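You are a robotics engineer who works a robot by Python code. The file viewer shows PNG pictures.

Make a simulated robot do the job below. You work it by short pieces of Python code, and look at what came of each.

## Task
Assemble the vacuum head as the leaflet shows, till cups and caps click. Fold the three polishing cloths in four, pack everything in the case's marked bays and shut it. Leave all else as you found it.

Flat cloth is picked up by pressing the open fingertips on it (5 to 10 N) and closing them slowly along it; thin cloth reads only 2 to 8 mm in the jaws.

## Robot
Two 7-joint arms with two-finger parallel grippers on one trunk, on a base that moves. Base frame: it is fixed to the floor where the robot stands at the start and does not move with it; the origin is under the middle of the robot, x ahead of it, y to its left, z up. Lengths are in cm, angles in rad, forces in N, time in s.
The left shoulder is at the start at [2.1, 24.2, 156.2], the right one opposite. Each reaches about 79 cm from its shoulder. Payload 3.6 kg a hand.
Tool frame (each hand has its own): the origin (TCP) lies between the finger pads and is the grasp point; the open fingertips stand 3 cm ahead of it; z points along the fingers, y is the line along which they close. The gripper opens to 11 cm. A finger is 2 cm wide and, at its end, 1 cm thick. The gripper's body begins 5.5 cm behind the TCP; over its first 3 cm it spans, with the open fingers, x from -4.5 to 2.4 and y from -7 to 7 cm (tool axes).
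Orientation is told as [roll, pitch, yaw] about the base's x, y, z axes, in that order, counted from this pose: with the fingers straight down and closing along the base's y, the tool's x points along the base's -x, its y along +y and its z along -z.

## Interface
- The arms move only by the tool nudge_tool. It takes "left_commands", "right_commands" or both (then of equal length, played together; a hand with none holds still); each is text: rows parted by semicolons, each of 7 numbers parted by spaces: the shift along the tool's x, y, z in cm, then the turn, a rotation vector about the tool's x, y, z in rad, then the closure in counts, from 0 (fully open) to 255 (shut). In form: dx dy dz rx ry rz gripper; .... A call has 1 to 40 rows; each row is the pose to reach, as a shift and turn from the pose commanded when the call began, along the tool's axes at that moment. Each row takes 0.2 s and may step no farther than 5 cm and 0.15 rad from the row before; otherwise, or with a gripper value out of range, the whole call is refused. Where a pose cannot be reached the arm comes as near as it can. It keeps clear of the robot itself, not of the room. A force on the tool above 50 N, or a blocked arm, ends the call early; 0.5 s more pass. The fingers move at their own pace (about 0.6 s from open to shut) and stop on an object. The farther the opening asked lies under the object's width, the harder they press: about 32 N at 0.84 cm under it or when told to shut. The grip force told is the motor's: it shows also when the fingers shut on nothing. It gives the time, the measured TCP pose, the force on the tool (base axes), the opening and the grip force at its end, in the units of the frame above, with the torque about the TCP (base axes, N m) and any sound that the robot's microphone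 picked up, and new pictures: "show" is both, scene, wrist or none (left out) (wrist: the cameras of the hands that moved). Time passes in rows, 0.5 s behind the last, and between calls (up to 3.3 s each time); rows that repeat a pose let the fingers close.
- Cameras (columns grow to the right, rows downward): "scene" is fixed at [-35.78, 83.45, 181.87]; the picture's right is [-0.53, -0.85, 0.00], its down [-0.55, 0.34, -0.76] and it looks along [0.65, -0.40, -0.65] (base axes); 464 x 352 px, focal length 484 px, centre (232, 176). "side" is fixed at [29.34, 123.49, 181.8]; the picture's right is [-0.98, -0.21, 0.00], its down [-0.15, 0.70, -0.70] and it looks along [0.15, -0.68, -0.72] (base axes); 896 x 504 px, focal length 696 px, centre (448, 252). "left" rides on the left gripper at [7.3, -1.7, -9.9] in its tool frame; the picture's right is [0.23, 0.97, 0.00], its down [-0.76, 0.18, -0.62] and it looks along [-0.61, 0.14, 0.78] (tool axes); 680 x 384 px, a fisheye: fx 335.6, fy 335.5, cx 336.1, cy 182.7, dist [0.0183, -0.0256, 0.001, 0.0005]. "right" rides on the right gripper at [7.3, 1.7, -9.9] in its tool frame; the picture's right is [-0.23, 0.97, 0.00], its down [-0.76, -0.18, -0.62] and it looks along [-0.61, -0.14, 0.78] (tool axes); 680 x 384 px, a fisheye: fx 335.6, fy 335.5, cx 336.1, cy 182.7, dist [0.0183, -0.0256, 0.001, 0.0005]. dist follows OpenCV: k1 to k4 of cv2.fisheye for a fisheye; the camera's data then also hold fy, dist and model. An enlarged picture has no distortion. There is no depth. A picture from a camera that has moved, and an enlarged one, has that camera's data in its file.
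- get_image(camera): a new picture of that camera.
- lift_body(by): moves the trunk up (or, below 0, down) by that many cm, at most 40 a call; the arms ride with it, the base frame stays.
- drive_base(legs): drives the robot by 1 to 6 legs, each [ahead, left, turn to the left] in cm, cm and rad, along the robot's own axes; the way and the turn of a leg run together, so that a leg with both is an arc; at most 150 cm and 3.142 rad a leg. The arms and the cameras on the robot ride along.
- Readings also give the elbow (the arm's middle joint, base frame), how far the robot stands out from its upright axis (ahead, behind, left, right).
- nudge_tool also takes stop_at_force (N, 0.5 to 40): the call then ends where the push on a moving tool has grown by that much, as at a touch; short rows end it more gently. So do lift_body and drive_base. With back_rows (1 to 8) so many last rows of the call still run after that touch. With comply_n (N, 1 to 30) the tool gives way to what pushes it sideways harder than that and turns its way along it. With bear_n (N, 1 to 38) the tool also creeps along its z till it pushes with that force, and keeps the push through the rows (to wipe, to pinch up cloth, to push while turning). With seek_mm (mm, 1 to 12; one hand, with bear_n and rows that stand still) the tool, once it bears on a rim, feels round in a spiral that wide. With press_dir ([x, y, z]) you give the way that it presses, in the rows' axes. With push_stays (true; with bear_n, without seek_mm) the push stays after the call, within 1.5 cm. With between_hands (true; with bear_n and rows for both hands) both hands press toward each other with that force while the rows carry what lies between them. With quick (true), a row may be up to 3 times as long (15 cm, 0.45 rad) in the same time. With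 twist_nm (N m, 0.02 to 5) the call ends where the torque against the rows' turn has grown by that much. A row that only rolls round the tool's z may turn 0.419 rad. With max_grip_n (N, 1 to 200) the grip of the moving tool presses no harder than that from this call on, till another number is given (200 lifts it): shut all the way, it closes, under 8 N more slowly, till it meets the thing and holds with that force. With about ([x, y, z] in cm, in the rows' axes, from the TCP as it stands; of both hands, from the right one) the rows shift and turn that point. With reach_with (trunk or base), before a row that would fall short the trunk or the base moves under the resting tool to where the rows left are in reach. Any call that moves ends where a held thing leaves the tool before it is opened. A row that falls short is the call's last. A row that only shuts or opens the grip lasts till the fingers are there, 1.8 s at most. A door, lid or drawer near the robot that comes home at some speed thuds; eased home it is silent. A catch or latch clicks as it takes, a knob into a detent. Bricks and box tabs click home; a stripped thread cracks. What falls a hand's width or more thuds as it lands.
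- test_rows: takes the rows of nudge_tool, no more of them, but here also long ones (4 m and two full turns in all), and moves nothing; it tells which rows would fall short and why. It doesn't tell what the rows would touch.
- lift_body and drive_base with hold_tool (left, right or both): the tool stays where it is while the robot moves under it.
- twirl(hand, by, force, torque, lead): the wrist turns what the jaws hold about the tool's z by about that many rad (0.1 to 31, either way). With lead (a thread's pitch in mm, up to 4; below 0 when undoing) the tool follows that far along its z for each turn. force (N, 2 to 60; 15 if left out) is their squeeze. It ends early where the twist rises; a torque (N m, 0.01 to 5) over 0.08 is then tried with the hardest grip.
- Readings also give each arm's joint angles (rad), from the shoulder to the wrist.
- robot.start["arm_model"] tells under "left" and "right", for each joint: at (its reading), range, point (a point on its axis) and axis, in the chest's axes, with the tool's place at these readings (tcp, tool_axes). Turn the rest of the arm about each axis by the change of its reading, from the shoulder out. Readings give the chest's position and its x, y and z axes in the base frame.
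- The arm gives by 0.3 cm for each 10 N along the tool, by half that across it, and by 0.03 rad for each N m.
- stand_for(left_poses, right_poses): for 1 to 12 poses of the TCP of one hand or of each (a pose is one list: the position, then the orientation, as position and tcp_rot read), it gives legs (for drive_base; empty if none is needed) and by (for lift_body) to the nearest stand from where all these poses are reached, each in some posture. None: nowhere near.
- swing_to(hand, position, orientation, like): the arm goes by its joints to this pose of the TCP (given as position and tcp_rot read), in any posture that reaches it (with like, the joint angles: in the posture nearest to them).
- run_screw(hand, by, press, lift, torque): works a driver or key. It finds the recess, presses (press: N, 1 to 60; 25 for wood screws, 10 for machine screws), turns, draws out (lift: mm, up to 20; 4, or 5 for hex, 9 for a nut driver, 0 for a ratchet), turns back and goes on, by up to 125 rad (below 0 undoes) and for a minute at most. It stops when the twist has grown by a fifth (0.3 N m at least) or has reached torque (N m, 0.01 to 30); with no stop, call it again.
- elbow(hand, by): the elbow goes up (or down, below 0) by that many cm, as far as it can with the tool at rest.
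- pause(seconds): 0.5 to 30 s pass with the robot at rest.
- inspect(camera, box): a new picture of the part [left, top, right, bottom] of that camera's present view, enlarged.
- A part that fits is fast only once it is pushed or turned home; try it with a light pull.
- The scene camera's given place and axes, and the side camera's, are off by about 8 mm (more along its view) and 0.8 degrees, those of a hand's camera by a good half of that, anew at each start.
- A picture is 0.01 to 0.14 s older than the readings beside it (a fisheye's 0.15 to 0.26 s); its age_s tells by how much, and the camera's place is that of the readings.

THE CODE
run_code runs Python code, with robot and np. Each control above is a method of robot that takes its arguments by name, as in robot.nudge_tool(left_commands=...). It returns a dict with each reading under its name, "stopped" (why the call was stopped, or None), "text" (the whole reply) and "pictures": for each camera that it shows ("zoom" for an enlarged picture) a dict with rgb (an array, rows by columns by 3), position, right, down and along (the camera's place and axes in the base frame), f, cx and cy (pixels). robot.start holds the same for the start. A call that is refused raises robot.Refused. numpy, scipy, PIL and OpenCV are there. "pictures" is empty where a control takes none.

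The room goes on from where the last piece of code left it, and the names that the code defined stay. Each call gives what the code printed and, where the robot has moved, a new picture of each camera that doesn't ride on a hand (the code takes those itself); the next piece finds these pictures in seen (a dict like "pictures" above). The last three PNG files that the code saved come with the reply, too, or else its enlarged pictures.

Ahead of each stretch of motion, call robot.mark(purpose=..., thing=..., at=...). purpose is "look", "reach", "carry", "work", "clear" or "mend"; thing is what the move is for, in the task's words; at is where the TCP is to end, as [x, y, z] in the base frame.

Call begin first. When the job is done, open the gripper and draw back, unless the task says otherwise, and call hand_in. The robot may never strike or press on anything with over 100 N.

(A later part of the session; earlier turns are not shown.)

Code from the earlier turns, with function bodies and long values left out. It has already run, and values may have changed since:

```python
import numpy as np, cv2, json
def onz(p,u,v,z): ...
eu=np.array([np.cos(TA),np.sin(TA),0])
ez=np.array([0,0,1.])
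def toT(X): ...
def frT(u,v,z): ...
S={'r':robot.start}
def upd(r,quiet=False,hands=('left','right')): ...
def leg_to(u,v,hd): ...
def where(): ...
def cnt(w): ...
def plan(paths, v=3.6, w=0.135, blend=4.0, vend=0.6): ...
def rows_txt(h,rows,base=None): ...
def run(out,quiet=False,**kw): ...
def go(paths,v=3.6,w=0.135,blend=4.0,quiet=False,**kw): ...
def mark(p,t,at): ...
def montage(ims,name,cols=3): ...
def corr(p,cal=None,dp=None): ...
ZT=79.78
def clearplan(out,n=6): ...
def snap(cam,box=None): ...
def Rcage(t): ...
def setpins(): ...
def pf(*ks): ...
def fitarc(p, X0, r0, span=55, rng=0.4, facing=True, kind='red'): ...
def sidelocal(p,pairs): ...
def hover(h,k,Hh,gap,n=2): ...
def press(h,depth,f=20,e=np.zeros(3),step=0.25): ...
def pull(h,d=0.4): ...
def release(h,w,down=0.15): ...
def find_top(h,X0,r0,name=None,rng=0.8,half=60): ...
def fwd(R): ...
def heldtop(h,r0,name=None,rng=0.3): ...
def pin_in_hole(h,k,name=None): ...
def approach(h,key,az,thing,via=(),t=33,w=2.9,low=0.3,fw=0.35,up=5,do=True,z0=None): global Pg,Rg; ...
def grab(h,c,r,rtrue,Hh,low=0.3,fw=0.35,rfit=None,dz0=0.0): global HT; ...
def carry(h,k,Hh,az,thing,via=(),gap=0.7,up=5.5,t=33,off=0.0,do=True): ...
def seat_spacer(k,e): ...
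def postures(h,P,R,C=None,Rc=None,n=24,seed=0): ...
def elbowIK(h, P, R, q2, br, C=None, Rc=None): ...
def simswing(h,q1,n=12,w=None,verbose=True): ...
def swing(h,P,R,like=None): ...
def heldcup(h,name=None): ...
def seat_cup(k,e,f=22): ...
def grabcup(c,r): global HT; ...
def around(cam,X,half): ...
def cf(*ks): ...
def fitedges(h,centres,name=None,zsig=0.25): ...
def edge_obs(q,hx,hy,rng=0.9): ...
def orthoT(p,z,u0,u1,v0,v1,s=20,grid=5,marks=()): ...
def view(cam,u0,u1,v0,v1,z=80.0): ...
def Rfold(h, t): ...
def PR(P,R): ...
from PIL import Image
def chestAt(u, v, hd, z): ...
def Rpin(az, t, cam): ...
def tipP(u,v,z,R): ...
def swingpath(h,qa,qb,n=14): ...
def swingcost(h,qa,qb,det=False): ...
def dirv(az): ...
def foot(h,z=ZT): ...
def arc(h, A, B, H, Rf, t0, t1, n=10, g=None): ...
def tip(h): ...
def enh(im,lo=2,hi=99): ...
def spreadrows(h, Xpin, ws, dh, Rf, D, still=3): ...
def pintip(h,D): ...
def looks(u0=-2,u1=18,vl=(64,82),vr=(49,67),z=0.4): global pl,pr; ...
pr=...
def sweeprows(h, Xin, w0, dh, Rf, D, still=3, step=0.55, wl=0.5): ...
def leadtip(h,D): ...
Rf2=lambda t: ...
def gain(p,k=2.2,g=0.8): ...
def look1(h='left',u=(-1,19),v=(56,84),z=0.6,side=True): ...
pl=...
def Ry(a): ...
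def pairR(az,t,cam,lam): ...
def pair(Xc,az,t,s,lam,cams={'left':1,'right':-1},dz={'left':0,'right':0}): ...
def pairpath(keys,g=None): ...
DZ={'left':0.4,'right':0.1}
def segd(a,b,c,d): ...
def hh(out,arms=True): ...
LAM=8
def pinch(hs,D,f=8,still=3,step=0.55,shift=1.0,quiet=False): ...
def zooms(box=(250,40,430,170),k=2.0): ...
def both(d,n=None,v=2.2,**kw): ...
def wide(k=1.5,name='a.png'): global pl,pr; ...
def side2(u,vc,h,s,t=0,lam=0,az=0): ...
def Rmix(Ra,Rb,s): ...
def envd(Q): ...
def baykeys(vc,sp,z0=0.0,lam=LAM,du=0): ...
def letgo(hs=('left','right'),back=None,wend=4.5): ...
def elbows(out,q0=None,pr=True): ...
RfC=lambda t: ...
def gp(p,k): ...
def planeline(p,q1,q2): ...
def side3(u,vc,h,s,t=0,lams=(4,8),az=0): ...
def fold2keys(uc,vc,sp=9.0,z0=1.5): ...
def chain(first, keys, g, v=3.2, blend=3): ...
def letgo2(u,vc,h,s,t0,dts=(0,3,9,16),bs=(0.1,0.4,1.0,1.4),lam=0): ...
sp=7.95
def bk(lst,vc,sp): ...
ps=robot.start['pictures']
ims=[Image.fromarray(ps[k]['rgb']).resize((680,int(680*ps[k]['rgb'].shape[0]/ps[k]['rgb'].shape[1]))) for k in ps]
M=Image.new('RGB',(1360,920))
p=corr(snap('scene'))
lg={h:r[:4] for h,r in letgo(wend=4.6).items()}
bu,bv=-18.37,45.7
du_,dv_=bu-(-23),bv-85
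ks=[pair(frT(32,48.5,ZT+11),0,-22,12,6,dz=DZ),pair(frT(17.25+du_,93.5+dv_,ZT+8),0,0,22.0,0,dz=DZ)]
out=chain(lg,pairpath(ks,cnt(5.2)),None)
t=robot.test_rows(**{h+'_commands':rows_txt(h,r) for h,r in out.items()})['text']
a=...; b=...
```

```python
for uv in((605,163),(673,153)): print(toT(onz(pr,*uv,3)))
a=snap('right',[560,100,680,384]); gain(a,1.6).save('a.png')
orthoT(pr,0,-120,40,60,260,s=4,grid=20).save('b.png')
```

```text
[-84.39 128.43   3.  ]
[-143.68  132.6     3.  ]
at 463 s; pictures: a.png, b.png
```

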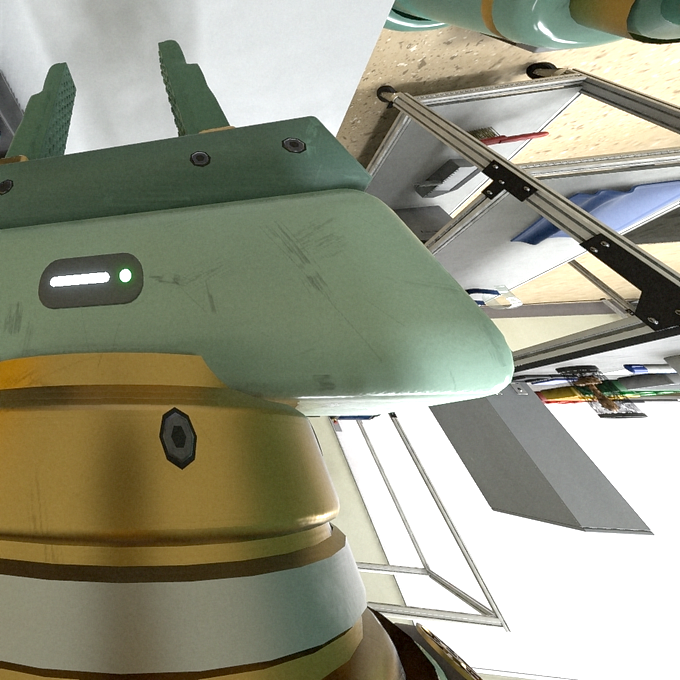

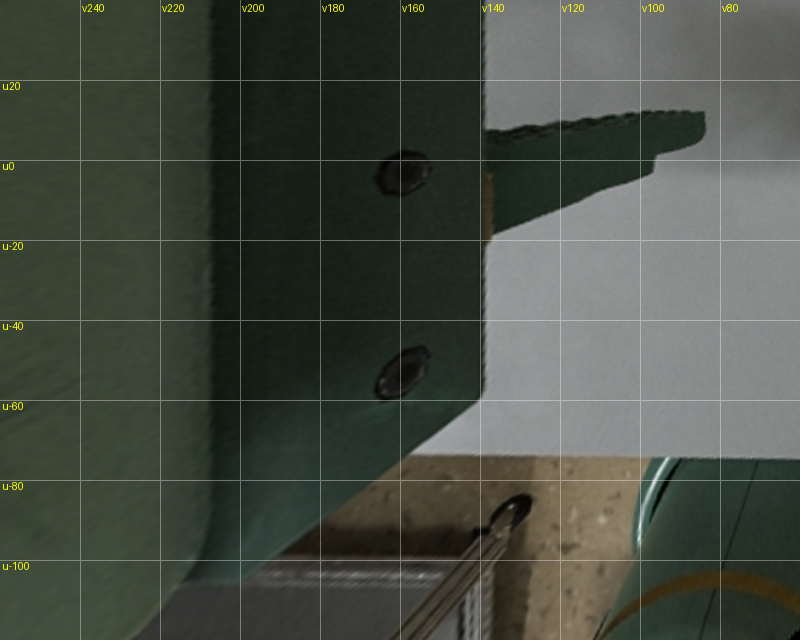

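```python
mark('reach','orange polishing cloth',frT(17.2,104.5,ZT+11.4))
r=upd(robot.drive_base(legs=[leg_to(-23,85,0.0)]))
where()
wide(1.0)
montage([orthoT(pl,ZT,0,33,92,112,s=22,marks=foot('left')),orthoT(pr,ZT,0,33,75,95,s=22,marks=foot('right'))],'b.png',2)
```

```text
t 466.0 stopped: None
  left T [ 17.45 104.24  91.31] rot [-0.   0.  -1.2] F [0.2, 0.0, -0.6] w 5.13 gf 0.1 elbow [  1.63 127.96 115.9 ] q [ 0.94  0.72 -1.37  1.8   1.55 -1.72  0.02]
  right T [17.34 82.23 90.83] rot [-0.   -0.    1.94] F [0.5, 0.2, 0.3] w 5.1 gf 0.3 elbow [  9.97  56.12 119.9 ] q [ 1.27  0.25 -1.81  1.56  1.64 -1.49  0.26]
base T [-22.5   85.64] hd -0.008 chest [-20.49  85.42 131.51] [46.0, 32.0, 49.0, 36.0]
at 466 s; pictures: scene, side, a.png, b.png
```

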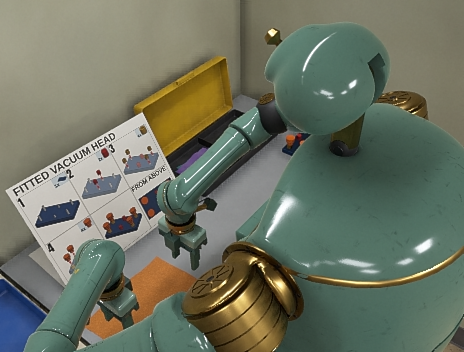

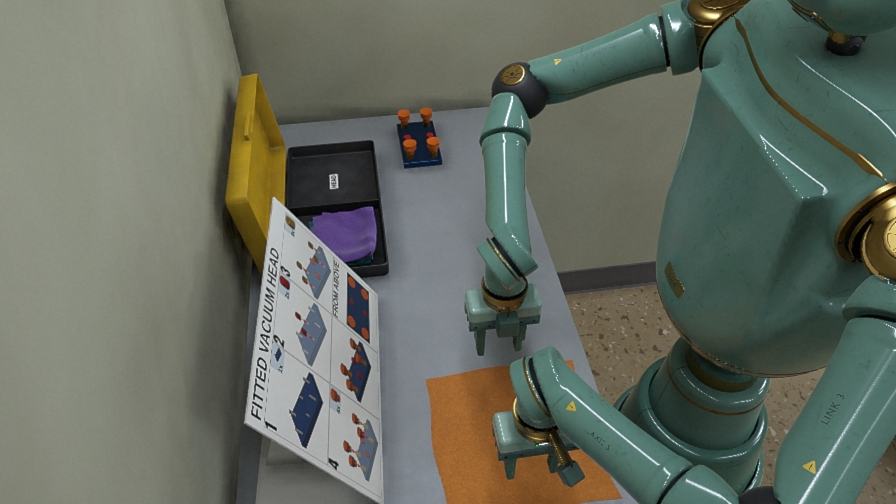

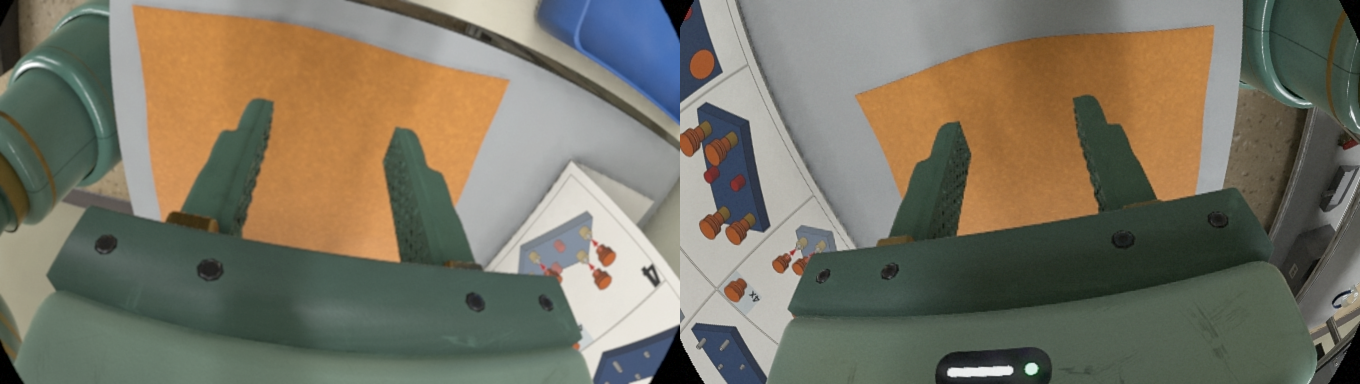

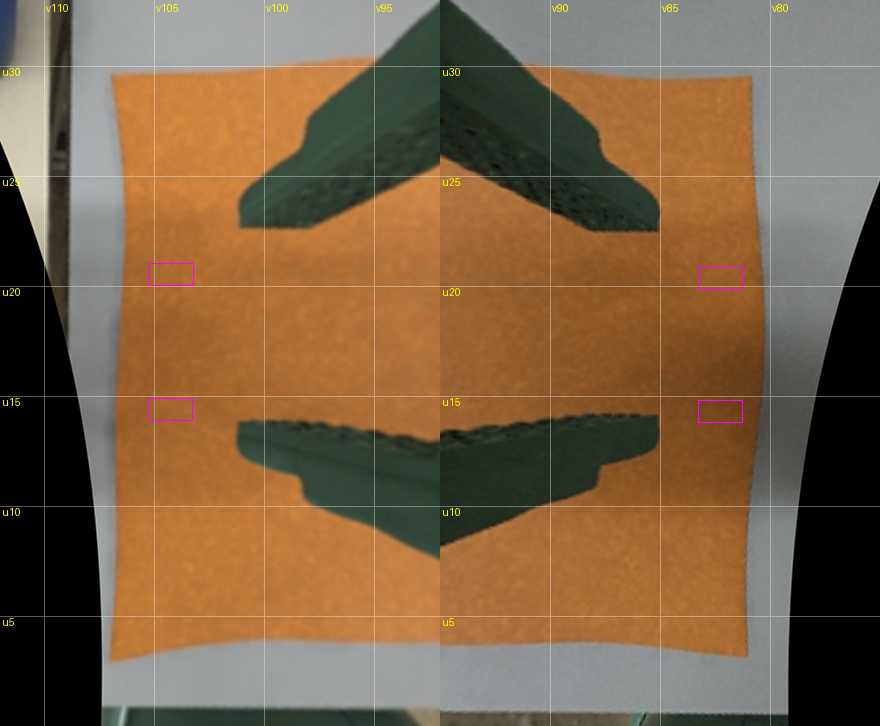

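```python
k2=side2(17.3,93.4,0.75,22.1)
mark('reach','orange polishing cloth',k2['left'][0])
go(pairpath([k2]),v=2.4,quiet=True)
mark('work','orange polishing cloth',k2['left'][0]-0.7*ez)
r=pinch(('left','right'),{'left':eu,'right':eu},f=9,shift=0)
zooms((250,60,430,200),1.5)
wide(1.0)
```

```text
t 475.3 stopped: None
  left T [ 17.31 104.48  83.27] rot [ 0.   0.  -1.2] F [0.2, 1.0, 10.1] w 0.31 gf 3.5 elbow [  0.43 125.74 112.3 ] q [ 0.81  0.64 -1.38  1.58  1.35 -1.52 -0.14]
  right T [17.28 82.49 83.03] rot [-0.   -0.    1.94] F [-0.5, 0.1, 8.1] w 0.31 gf 3.5 elbow [  7.86  58.43 115.08] q [ 1.1   0.18 -1.82  1.32  1.49 -1.35  0.12]
  >> left joints allow a turn about the tool's z of: [2.793, -3.665]
  >> right joints allow a turn about the tool's z of: [2.967, -2.967]
at 475 s; pictures: scene, side, b.png, a.png
```

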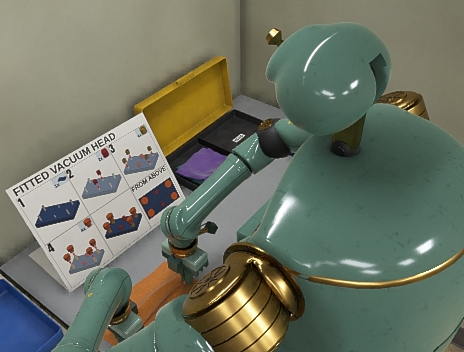

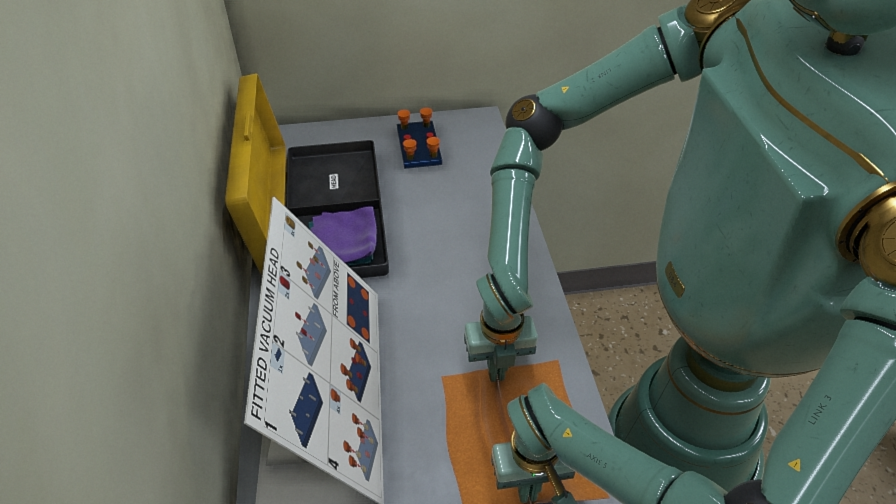

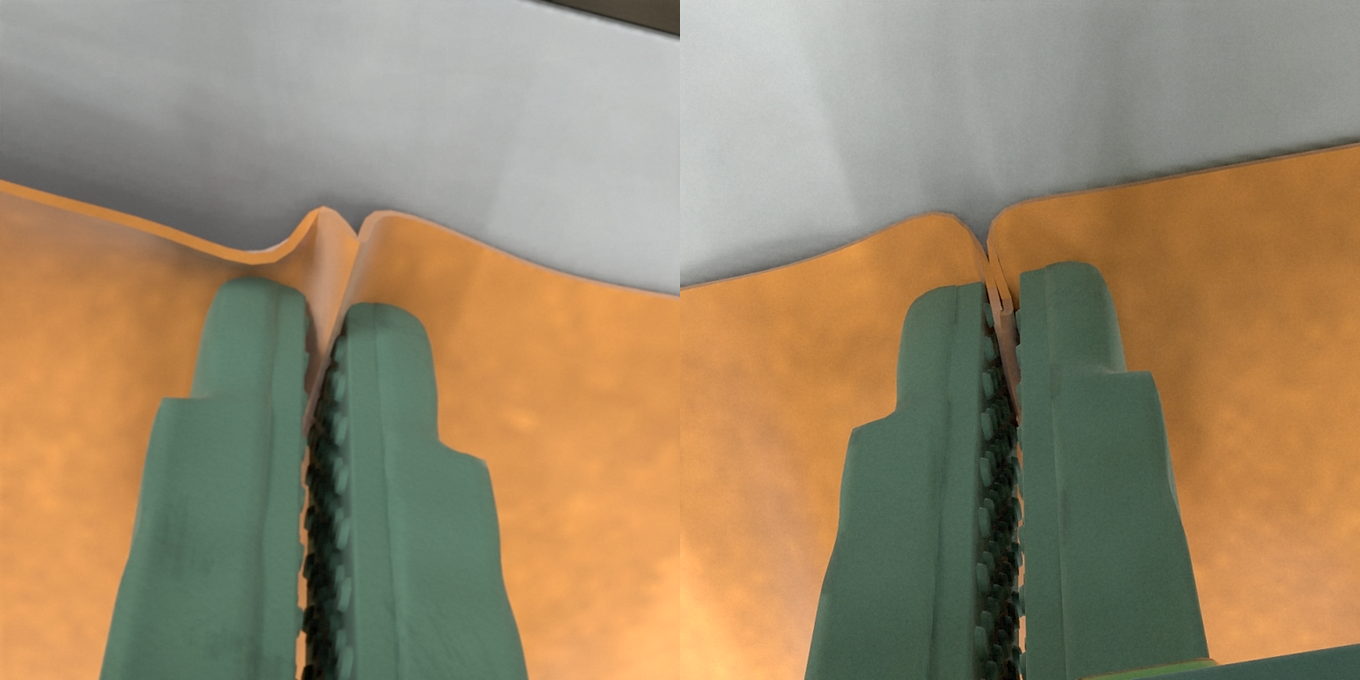

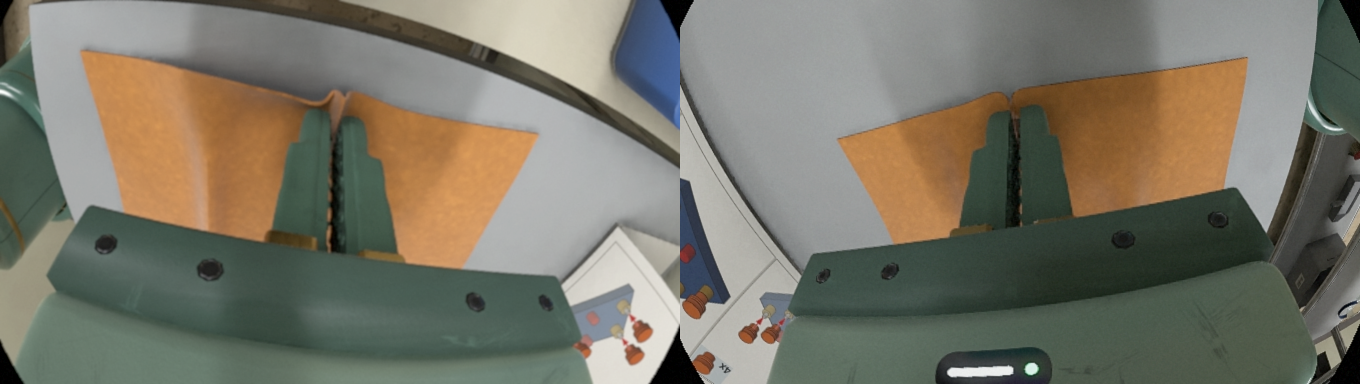

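```python
ks=[side2(17.3,93.4,6,21.9),side2(17.8,92.8,12.5,21.7,-7),side2(21.4,88.8,15.6,21.7,-22)]
out=plan(pairpath(ks),v=2.4,blend=3); elbows(out)
t=robot.test_rows(**{h+'_commands':rows_txt(h,r) for h,r in out.items()})['text']; print(t)
if t.startswith('every'):
    mark('work','orange polishing cloth',ks[-1]['left'][0])
    r=run(out)
    wide(1.2)
    print(S['r']['left_grip_width'],S['r']['right_grip_width'])
```

```text
left elbow v min 126.1 max 128.6 z min 112.8 end [  3.1  126.78 116.68] [ 1.01  0.67 -1.36  2.03  1.26 -1.82  0.31] err 0.00
  right elbow v min 50.4 max 58.0 z min 115.8 end [  9.64  50.44 124.16] [ 1.4   0.44 -1.83  1.92  1.32 -1.57  0.54] err 0.00
every row is in reach
t 478.2 stopped: None
  left T [20.29 99.74 98.11] rot [ 0.38  0.   -1.2 ] F [0.4, 0.0, -0.4] w 0.24 gf 32.0 elbow [  3.12 126.82 116.49] q [ 1.    0.68 -1.37  2.03  1.24 -1.81  0.31]
  right T [20.34 77.95 97.88] rot [-0.38  0.    1.95] F [0.4, 0.4, 0.0] w 0.24 gf 32.0 elbow [  9.7   50.44 123.7 ] q [ 1.39  0.44 -1.83  1.91  1.31 -1.58  0.53]
  >> left joints allow a turn about the tool's z of: [3.491, -3.491]
  >> right joints allow a turn about the tool's z of: [2.618, -3.665]
0.24 0.24
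at 478 s; pictures: scene, side, a.png
```

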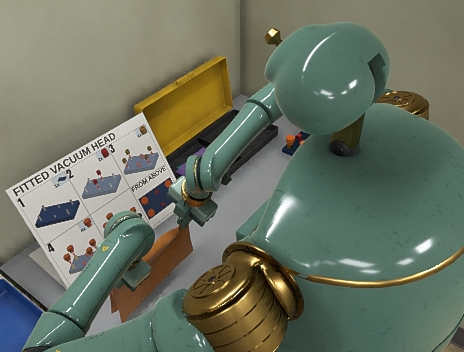

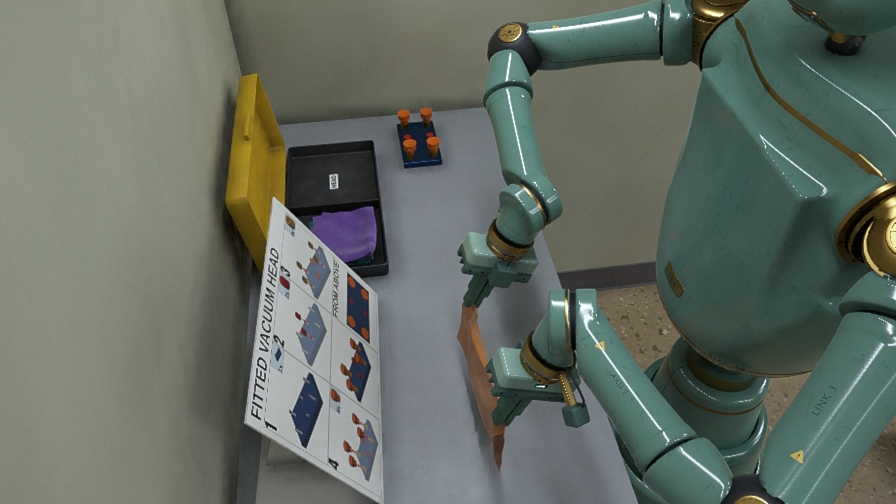

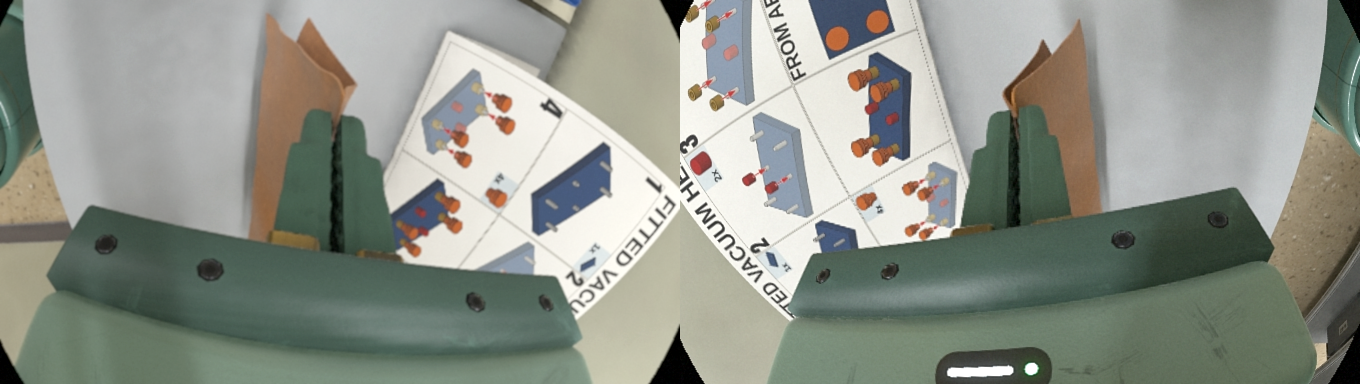

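```python
mark('carry','orange polishing cloth',frT(24.4,60.3,98.1))
r=upd(robot.drive_base(legs=[leg_to(-18.5,46.4,0.0)]))
where()
wide(1.2)
sa=corr(around('side',frT(25,50,88),85)); gain(sa,1.2).save('b.png')
```

```text
t 481.0 stopped: None
  left T [24.29 61.34 98.1 ] rot [ 0.38  0.   -1.19] F [0.0, 0.2, -0.4] w 0.24 gf 32.3 elbow [  6.8   88.16 116.51] q [ 1.    0.68 -1.37  2.03  1.24 -1.81  0.31]
  right T [24.58 39.57 97.89] rot [-0.38  0.01  1.96] F [0.2, 0.6, 0.0] w 0.24 gf 31.9 elbow [ 14.19  11.85 123.7 ] q [ 1.39  0.44 -1.83  1.91  1.31 -1.58  0.53]
base T [-18.32  46.68] hd 0.004 chest [-16.36  46.71 131.51] [46.0, 31.0, 48.0, 41.0]
at 482 s; pictures: scene, side, a.png, b.png
```

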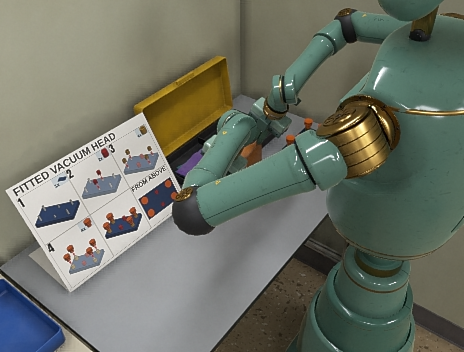

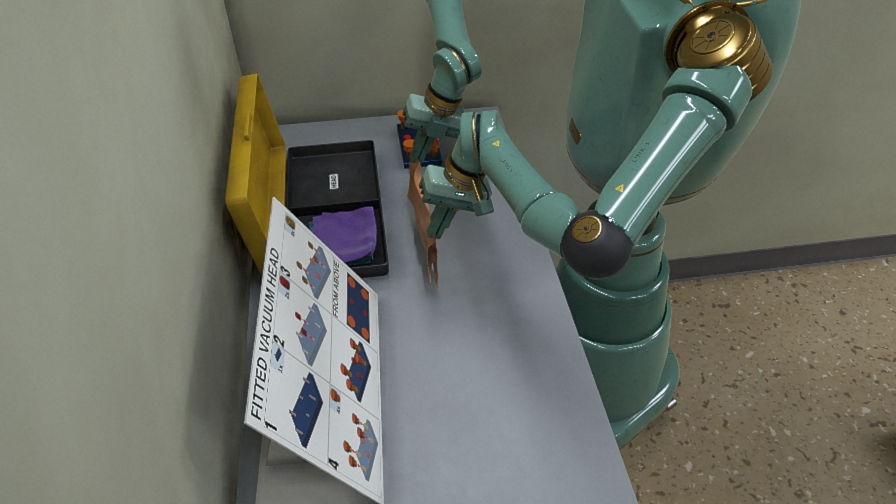

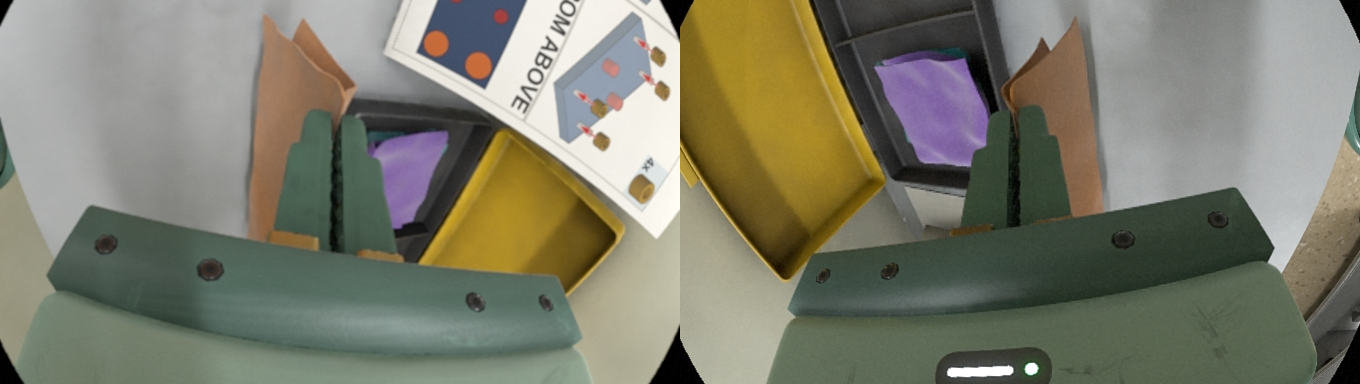

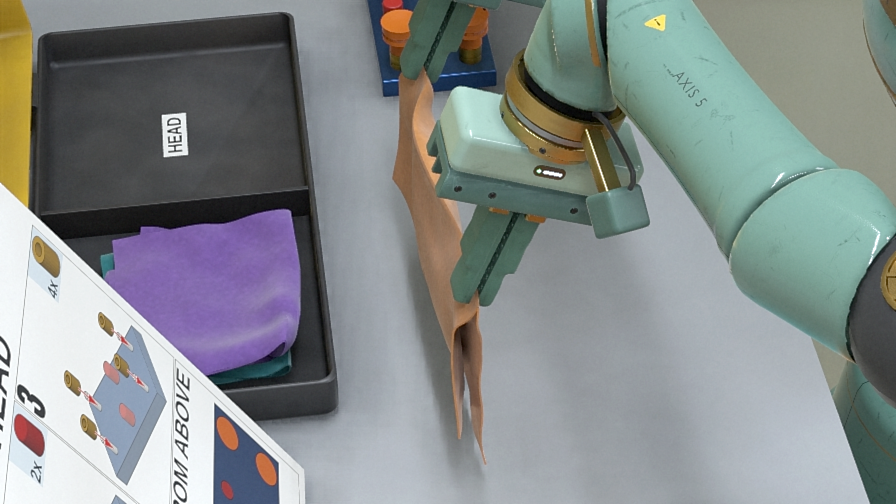

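```python
ks=[side2(23.8,50.3,12.4,21.7,-29),side2(19.6,50.2,9.0,21.7,-34),side2(13.2,50.1,2.2,21.7,-32),side2(11.2,50.1,1.0,21.7,-33)]
out=plan(pairpath(ks),v=2.0,blend=1.2); elbows(out)
t=robot.test_rows(**{h+'_commands':rows_txt(h,r) for h,r in out.items()})['text']; print(t)
if t.startswith('every'):
    mark('work','orange polishing cloth',ks[-1]['left'][0])
    r=run(out)
    wide(1.1)
    q=view('side',5,30,30,68); 
    zooms((250,40,490,200),1.3)
    Image.open('b.png').save('c.png'); orthoT(q,ZT,4,30,30,68,s=22).save('b.png')
```

```text
left elbow v min 88.4 max 89.1 z min 108.3 end [ -2.64  88.48 108.34] [ 0.55  0.69 -1.67  2.06  0.35 -1.65  0.6 ] err 0.00
  right elbow v min 12.0 max 14.3 z min 111.0 end [  8.01  14.28 111.05] [ 0.94  0.35 -2.12  1.95  0.65 -1.81  1.08] err 0.00
every row is in reach
t 485.1 stopped: None
  left T [ 9.57 60.78 83.78] rot [ 0.57 -0.   -1.2 ] F [0.1, 0.4, -0.1] w 0.24 gf 32.0 elbow [ -2.68  88.32 108.4 ] q [ 0.55  0.69 -1.66  2.06  0.35 -1.65  0.59]
  right T [ 9.52 39.19 83.46] rot [-0.57 -0.01  1.94] F [0.3, 0.4, 0.0] w 0.24 gf 32.1 elbow [  7.68  13.87 110.81] q [ 0.92  0.36 -2.1   1.95  0.64 -1.81  1.06]
  >> left joints allow a turn about the tool's z of: [4.363, -4.014]
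  >> right joints allow a turn about the tool's z of: [3.665, -4.538]
at 485 s; pictures: scene, side, a.png, c.png, b.png
```

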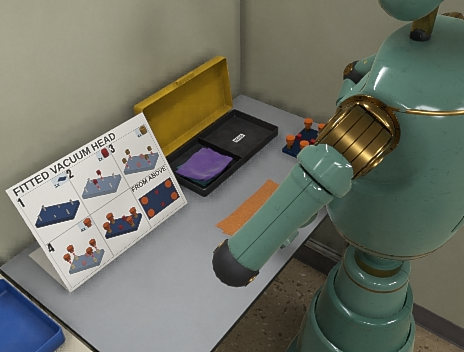

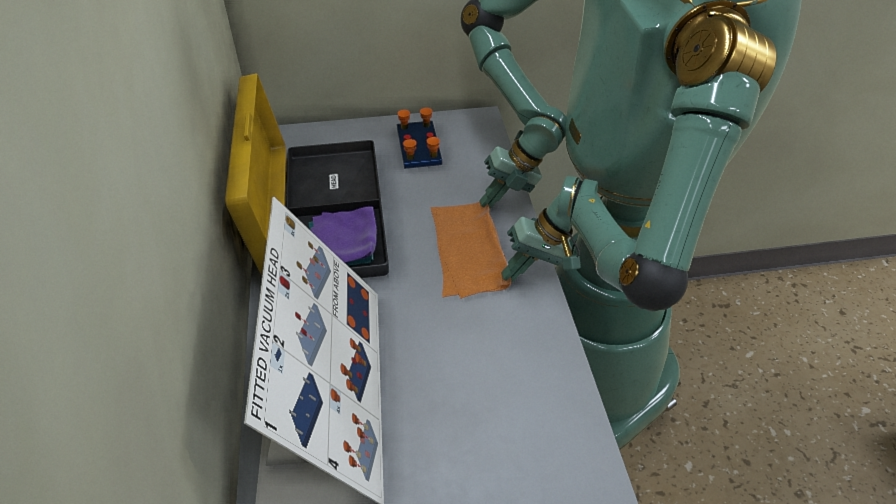

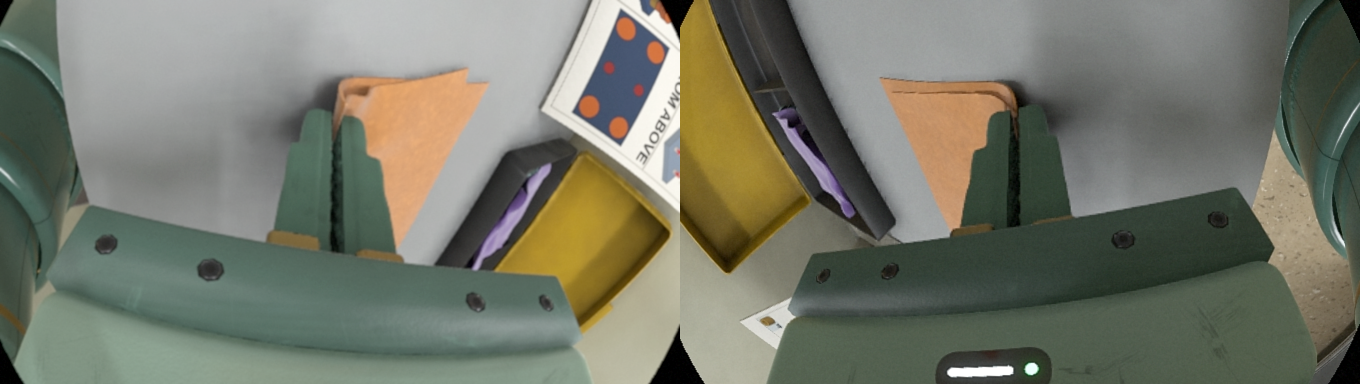

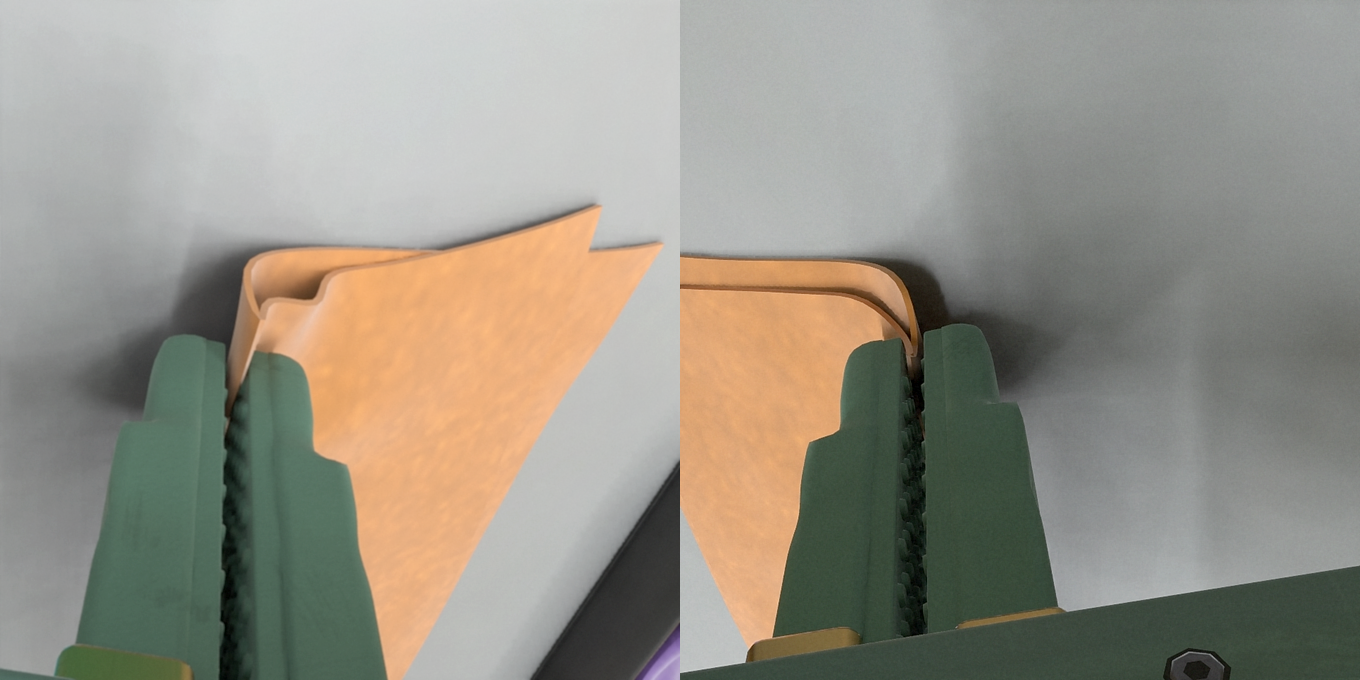

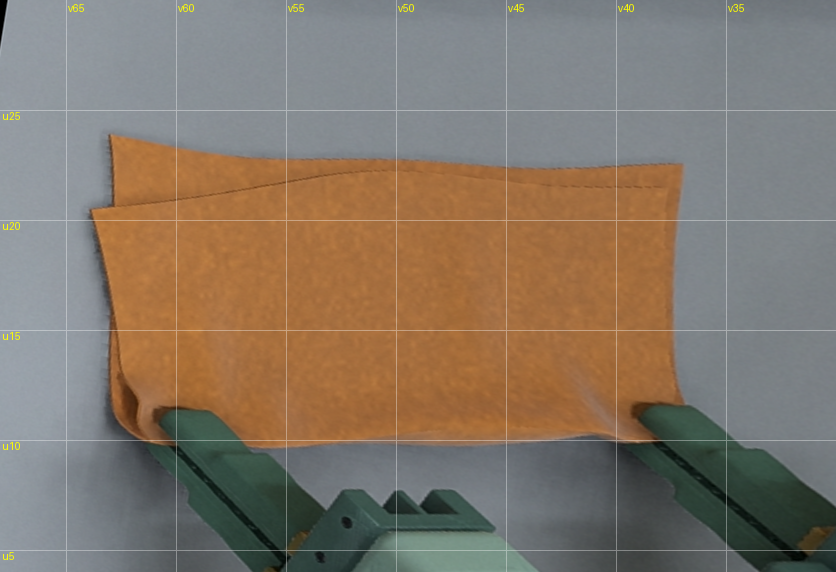

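```python
def skew(uL,uR,h,t,vc=50.1,s=21.7):
    az=-np.degrees(np.arcsin((uL-uR)/s)); return side2((uL+uR)/2,vc,h,s,t,az=az)
ks=[skew(16,15.6,6.3,-32),skew(23.0,21.9,11.5,-28)]
out=plan(pairpath(ks),v=2.0,blend=1.2)
print([toT(k['left'][0]+3*k['left'][1][:,2]) for k in ks])
mark('mend','orange polishing cloth',ks[-1]['left'][0])
r=run(out)
wide(1.1)
sa=corr(around('side',frT(22,52,85),75)); gain(sa,1.2).save('b.png')
```

```text
[array([16.  , 60.95, 86.48]), array([23.  , 60.94, 91.68])]
t 487.5 stopped: None
  left T [21.57 60.99 94.28] rot [ 0.5   0.   -1.25] F [0.4, 0.1, -0.4] w 0.24 gf 32.0 elbow [  4.25  89.03 114.21] q [ 0.87  0.71 -1.45  2.09  0.92 -1.69  0.3 ]
  right T [20.52 39.42 93.97] rot [-0.49  0.    1.9 ] F [0.3, 0.3, -0.1] w 0.24 gf 32.1 elbow [ 12.71  12.23 119.39] q [ 1.24  0.43 -1.88  2.    1.08 -1.72  0.8 ]
  >> left joints allow a turn about the tool's z of: [4.014, -3.665]
  >> right joints allow a turn about the tool's z of: [3.316, -4.189]
at 488 s; pictures: scene, side, a.png, b.png
```

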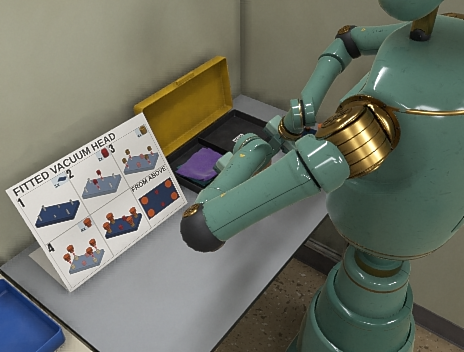

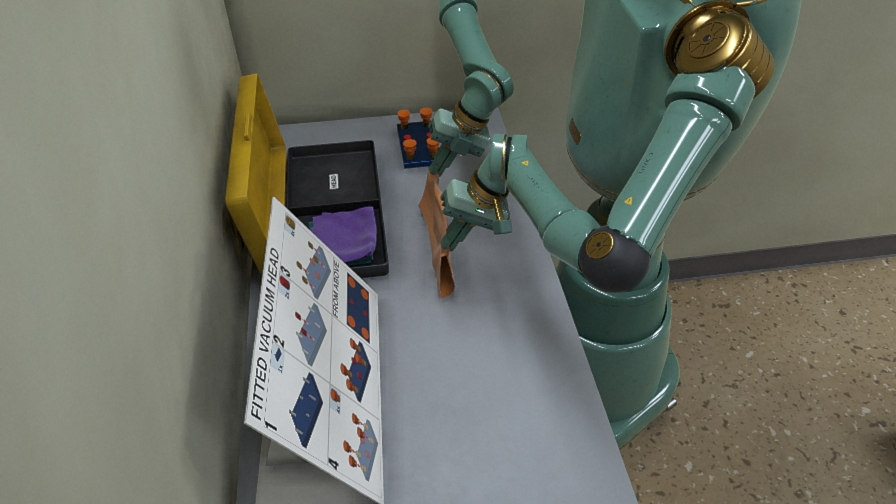

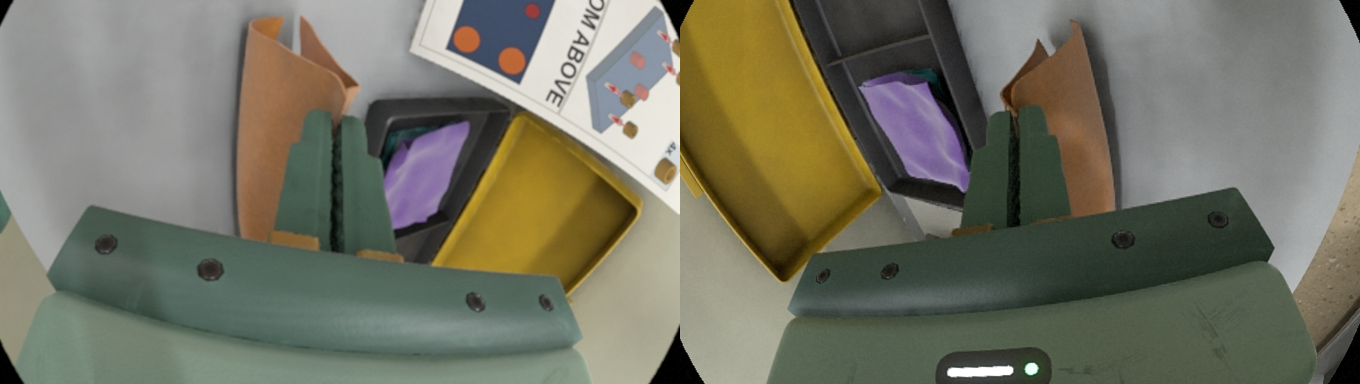

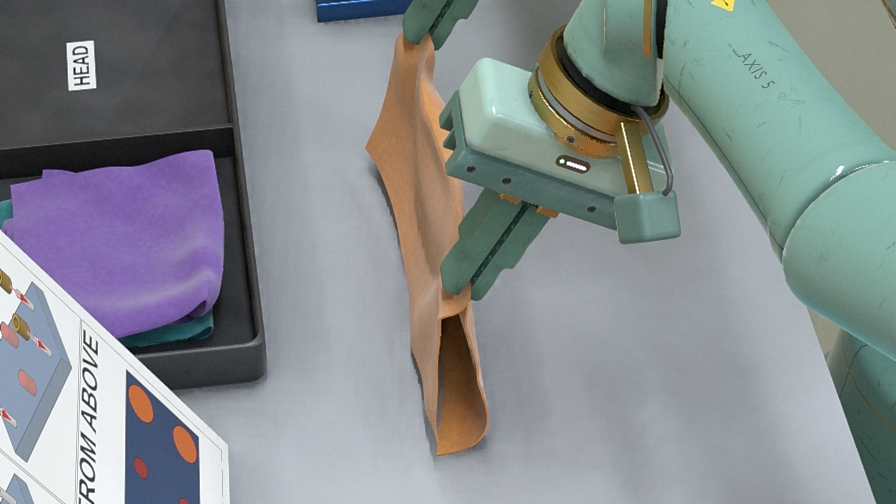

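```python
ks=[skew(21.9,20.8,9.9,-30),skew(18.5,17.3,6.5,-33),skew(13.7,12.3,1.2,-33)]
out=plan(pairpath(ks),v=2.0,blend=1.2)
mark('work','orange polishing cloth',ks[-1]['left'][0])
r=run(out)
wide(1.1)
q=view('side',5,30,30,68); 
zooms((250,40,490,200),1.3)
Image.open('b.png').save('c.png'); orthoT(q,ZT,4,30,30,68,s=22).save('b.png')
```

```text
t 490.4 stopped: None
  left T [12.02 61.04 83.94] rot [ 0.57  0.   -1.26] F [0.3, 0.2, -0.1] w 0.24 gf 32.1 elbow [ -1.63  88.76 109.29] q [ 0.59  0.7  -1.64  2.03  0.37 -1.55  0.47]
  right T [10.69 39.41 83.61] rot [-0.58  0.    1.88] F [0.2, 0.4, 0.4] w 0.24 gf 32.4 elbow [  8.04  14.56 110.9 ] q [ 0.93  0.34 -2.08  1.92  0.7  -1.84  1.11]
  >> left joints allow a turn about the tool's z of: [4.189, -4.014]
  >> right joints allow a turn about the tool's z of: [3.491, -4.538]
at 490 s; pictures: scene, side, a.png, c.png, b.png
```

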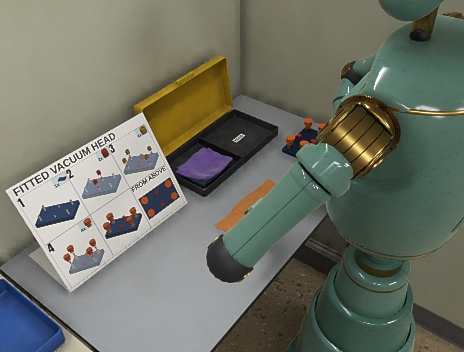

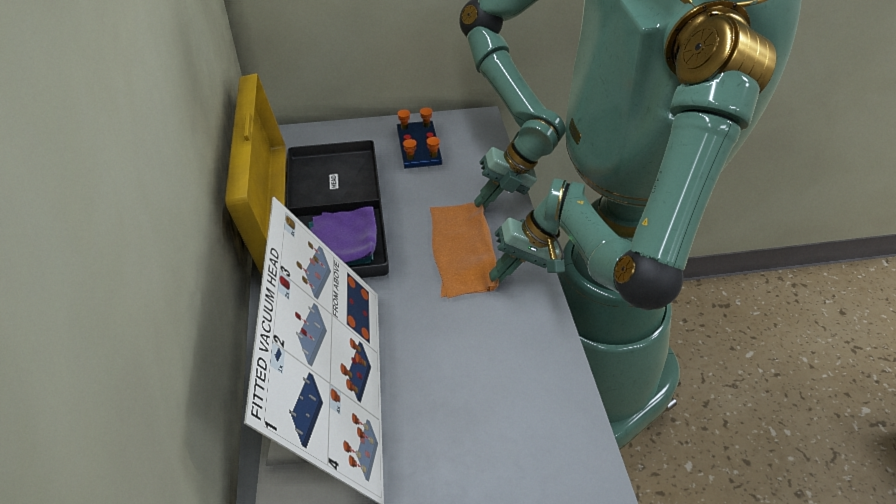

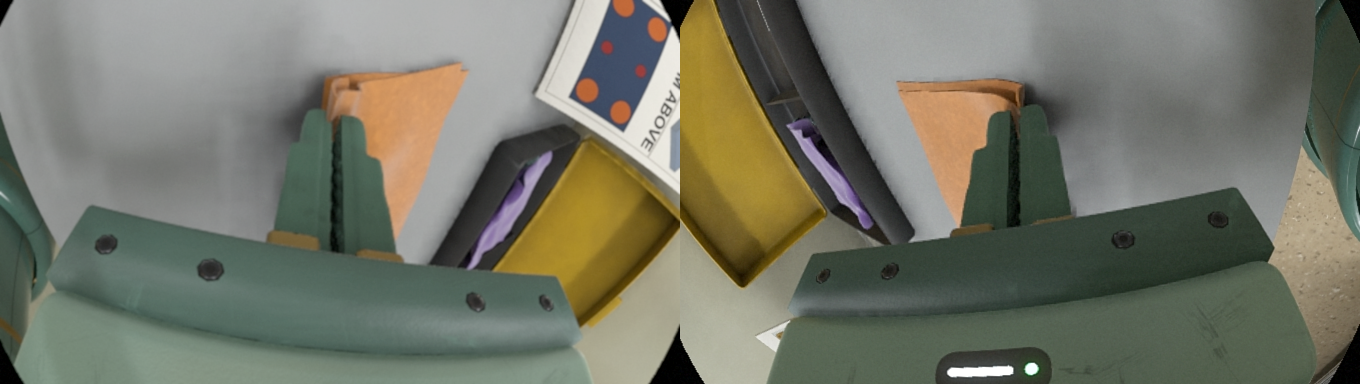

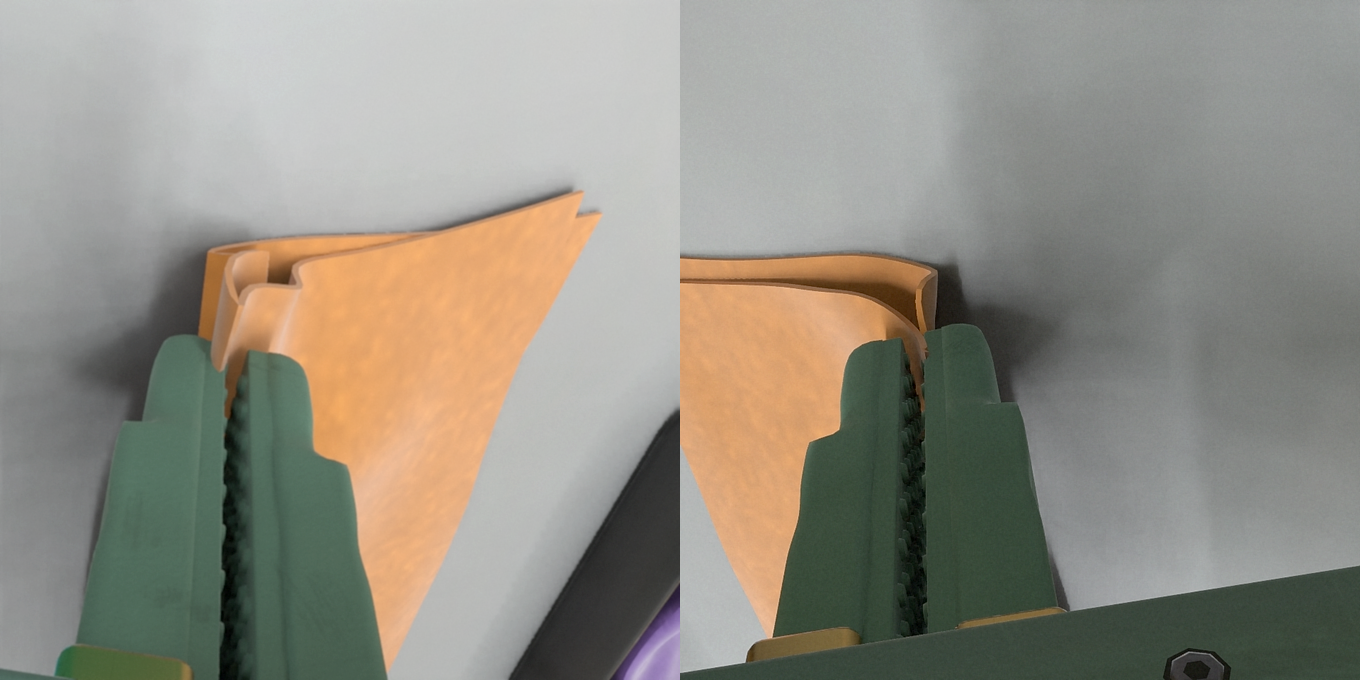

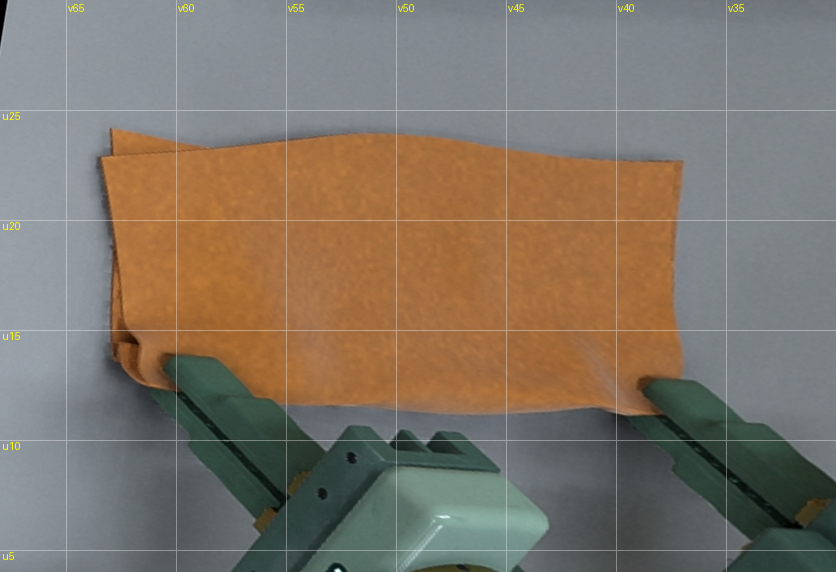

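```python
lg={'left':[],'right':[]}
for (up,g),dt,b in zip(((0.45,255),(1.1,cnt(2.0)),(2.2,cnt(3.6)),(4.2,cnt(4.6))),(0,3,8,14),(0.25,0.7,1.3,1.6)):
    k=skew(13.7-b,12.3-b,1.2+up,-33+dt)
    for hd in lg: lg[hd].append((*k[hd],g))
ks=[pair(frT(13,50.1,ZT+7.0),15,-11,20,2,dz=DZ),pair(frT(16,50.3,ZT+6.8),55,-5,15,5,dz=DZ),pair(frT(17.0,50.6,ZT+4.0),90,0,8.3,LAM,dz=DZ)]
out=chain(lg,pairpath(ks,cnt(5.2)),None)
print(len(out['left'])); elbows(out); hh(out); clearplan(out,3)
t=robot.test_rows(**{h+'_commands':rows_txt(h,r) for h,r in out.items()})['text']; print(t)
if t.startswith('every'):
    mark('reach','orange polishing cloth',out['left'][-1][0])
    r=run(out)
    wide(1.1)
    q=view('side',3,30,30,68); orthoT(q,ZT,4,30,30,68,s=22,marks=foot('left')+foot('right')).save('b.png')
    montage([orthoT(pl,ZT+0.3,6,28,34,66,s=21,marks=foot('left')),orthoT(pr,ZT+0.3,6,28,34,66,s=21,marks=foot('right'))],'c.png',2)
```

```text
19
  left elbow v min 77.7 max 89.5 z min 104.4 end [ -0.26  77.7  104.42] [ 0.51  0.31 -1.23  1.86  1.09 -2.05  1.94] err 0.00
  right elbow v min 11.8 max 26.5 z min 111.0 end [ 13.58  26.54 117.76] [ 1.2  -0.04 -1.84  1.1   1.83 -1.44 -1.52] err 0.00
  hand-hand gap (2.19, 18) forearm gap (3.38, 18)
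  clearance: [('finger', 'table', 1.51), ('body', 'table', 6.18), ('box', 'table', 9.35)]
  clearance: [('finger', 'table', 1.21), ('body', 'table', 5.88), ('box', 'table', 9.05)]
every row is in reach
t 494.5 stopped: None
  left T [12.37 50.53 87.23] rot [ 0.   -0.14  0.37] F [0.5, 0.4, 0.0] w 5.24 gf 0.0 elbow [ -0.04  77.74 104.5 ] q [ 0.52  0.31 -1.24  1.86  1.1  -2.06  1.95]
  right T [21.59 50.52 86.83] rot [ 0.   -0.14 -2.78] F [0.2, 0.4, 0.2] w 5.2 gf 0.0 elbow [ 13.38  26.34 117.3 ] q [ 1.18 -0.03 -1.8   1.1   1.81 -1.47 -1.51]
  >> left joints allow a turn about the tool's z of: [5.411, -1.571]
  >> right joints allow a turn about the tool's z of: [4.712, -1.396]
at 495 s; pictures: scene, side, a.png, b.png, c.png
```

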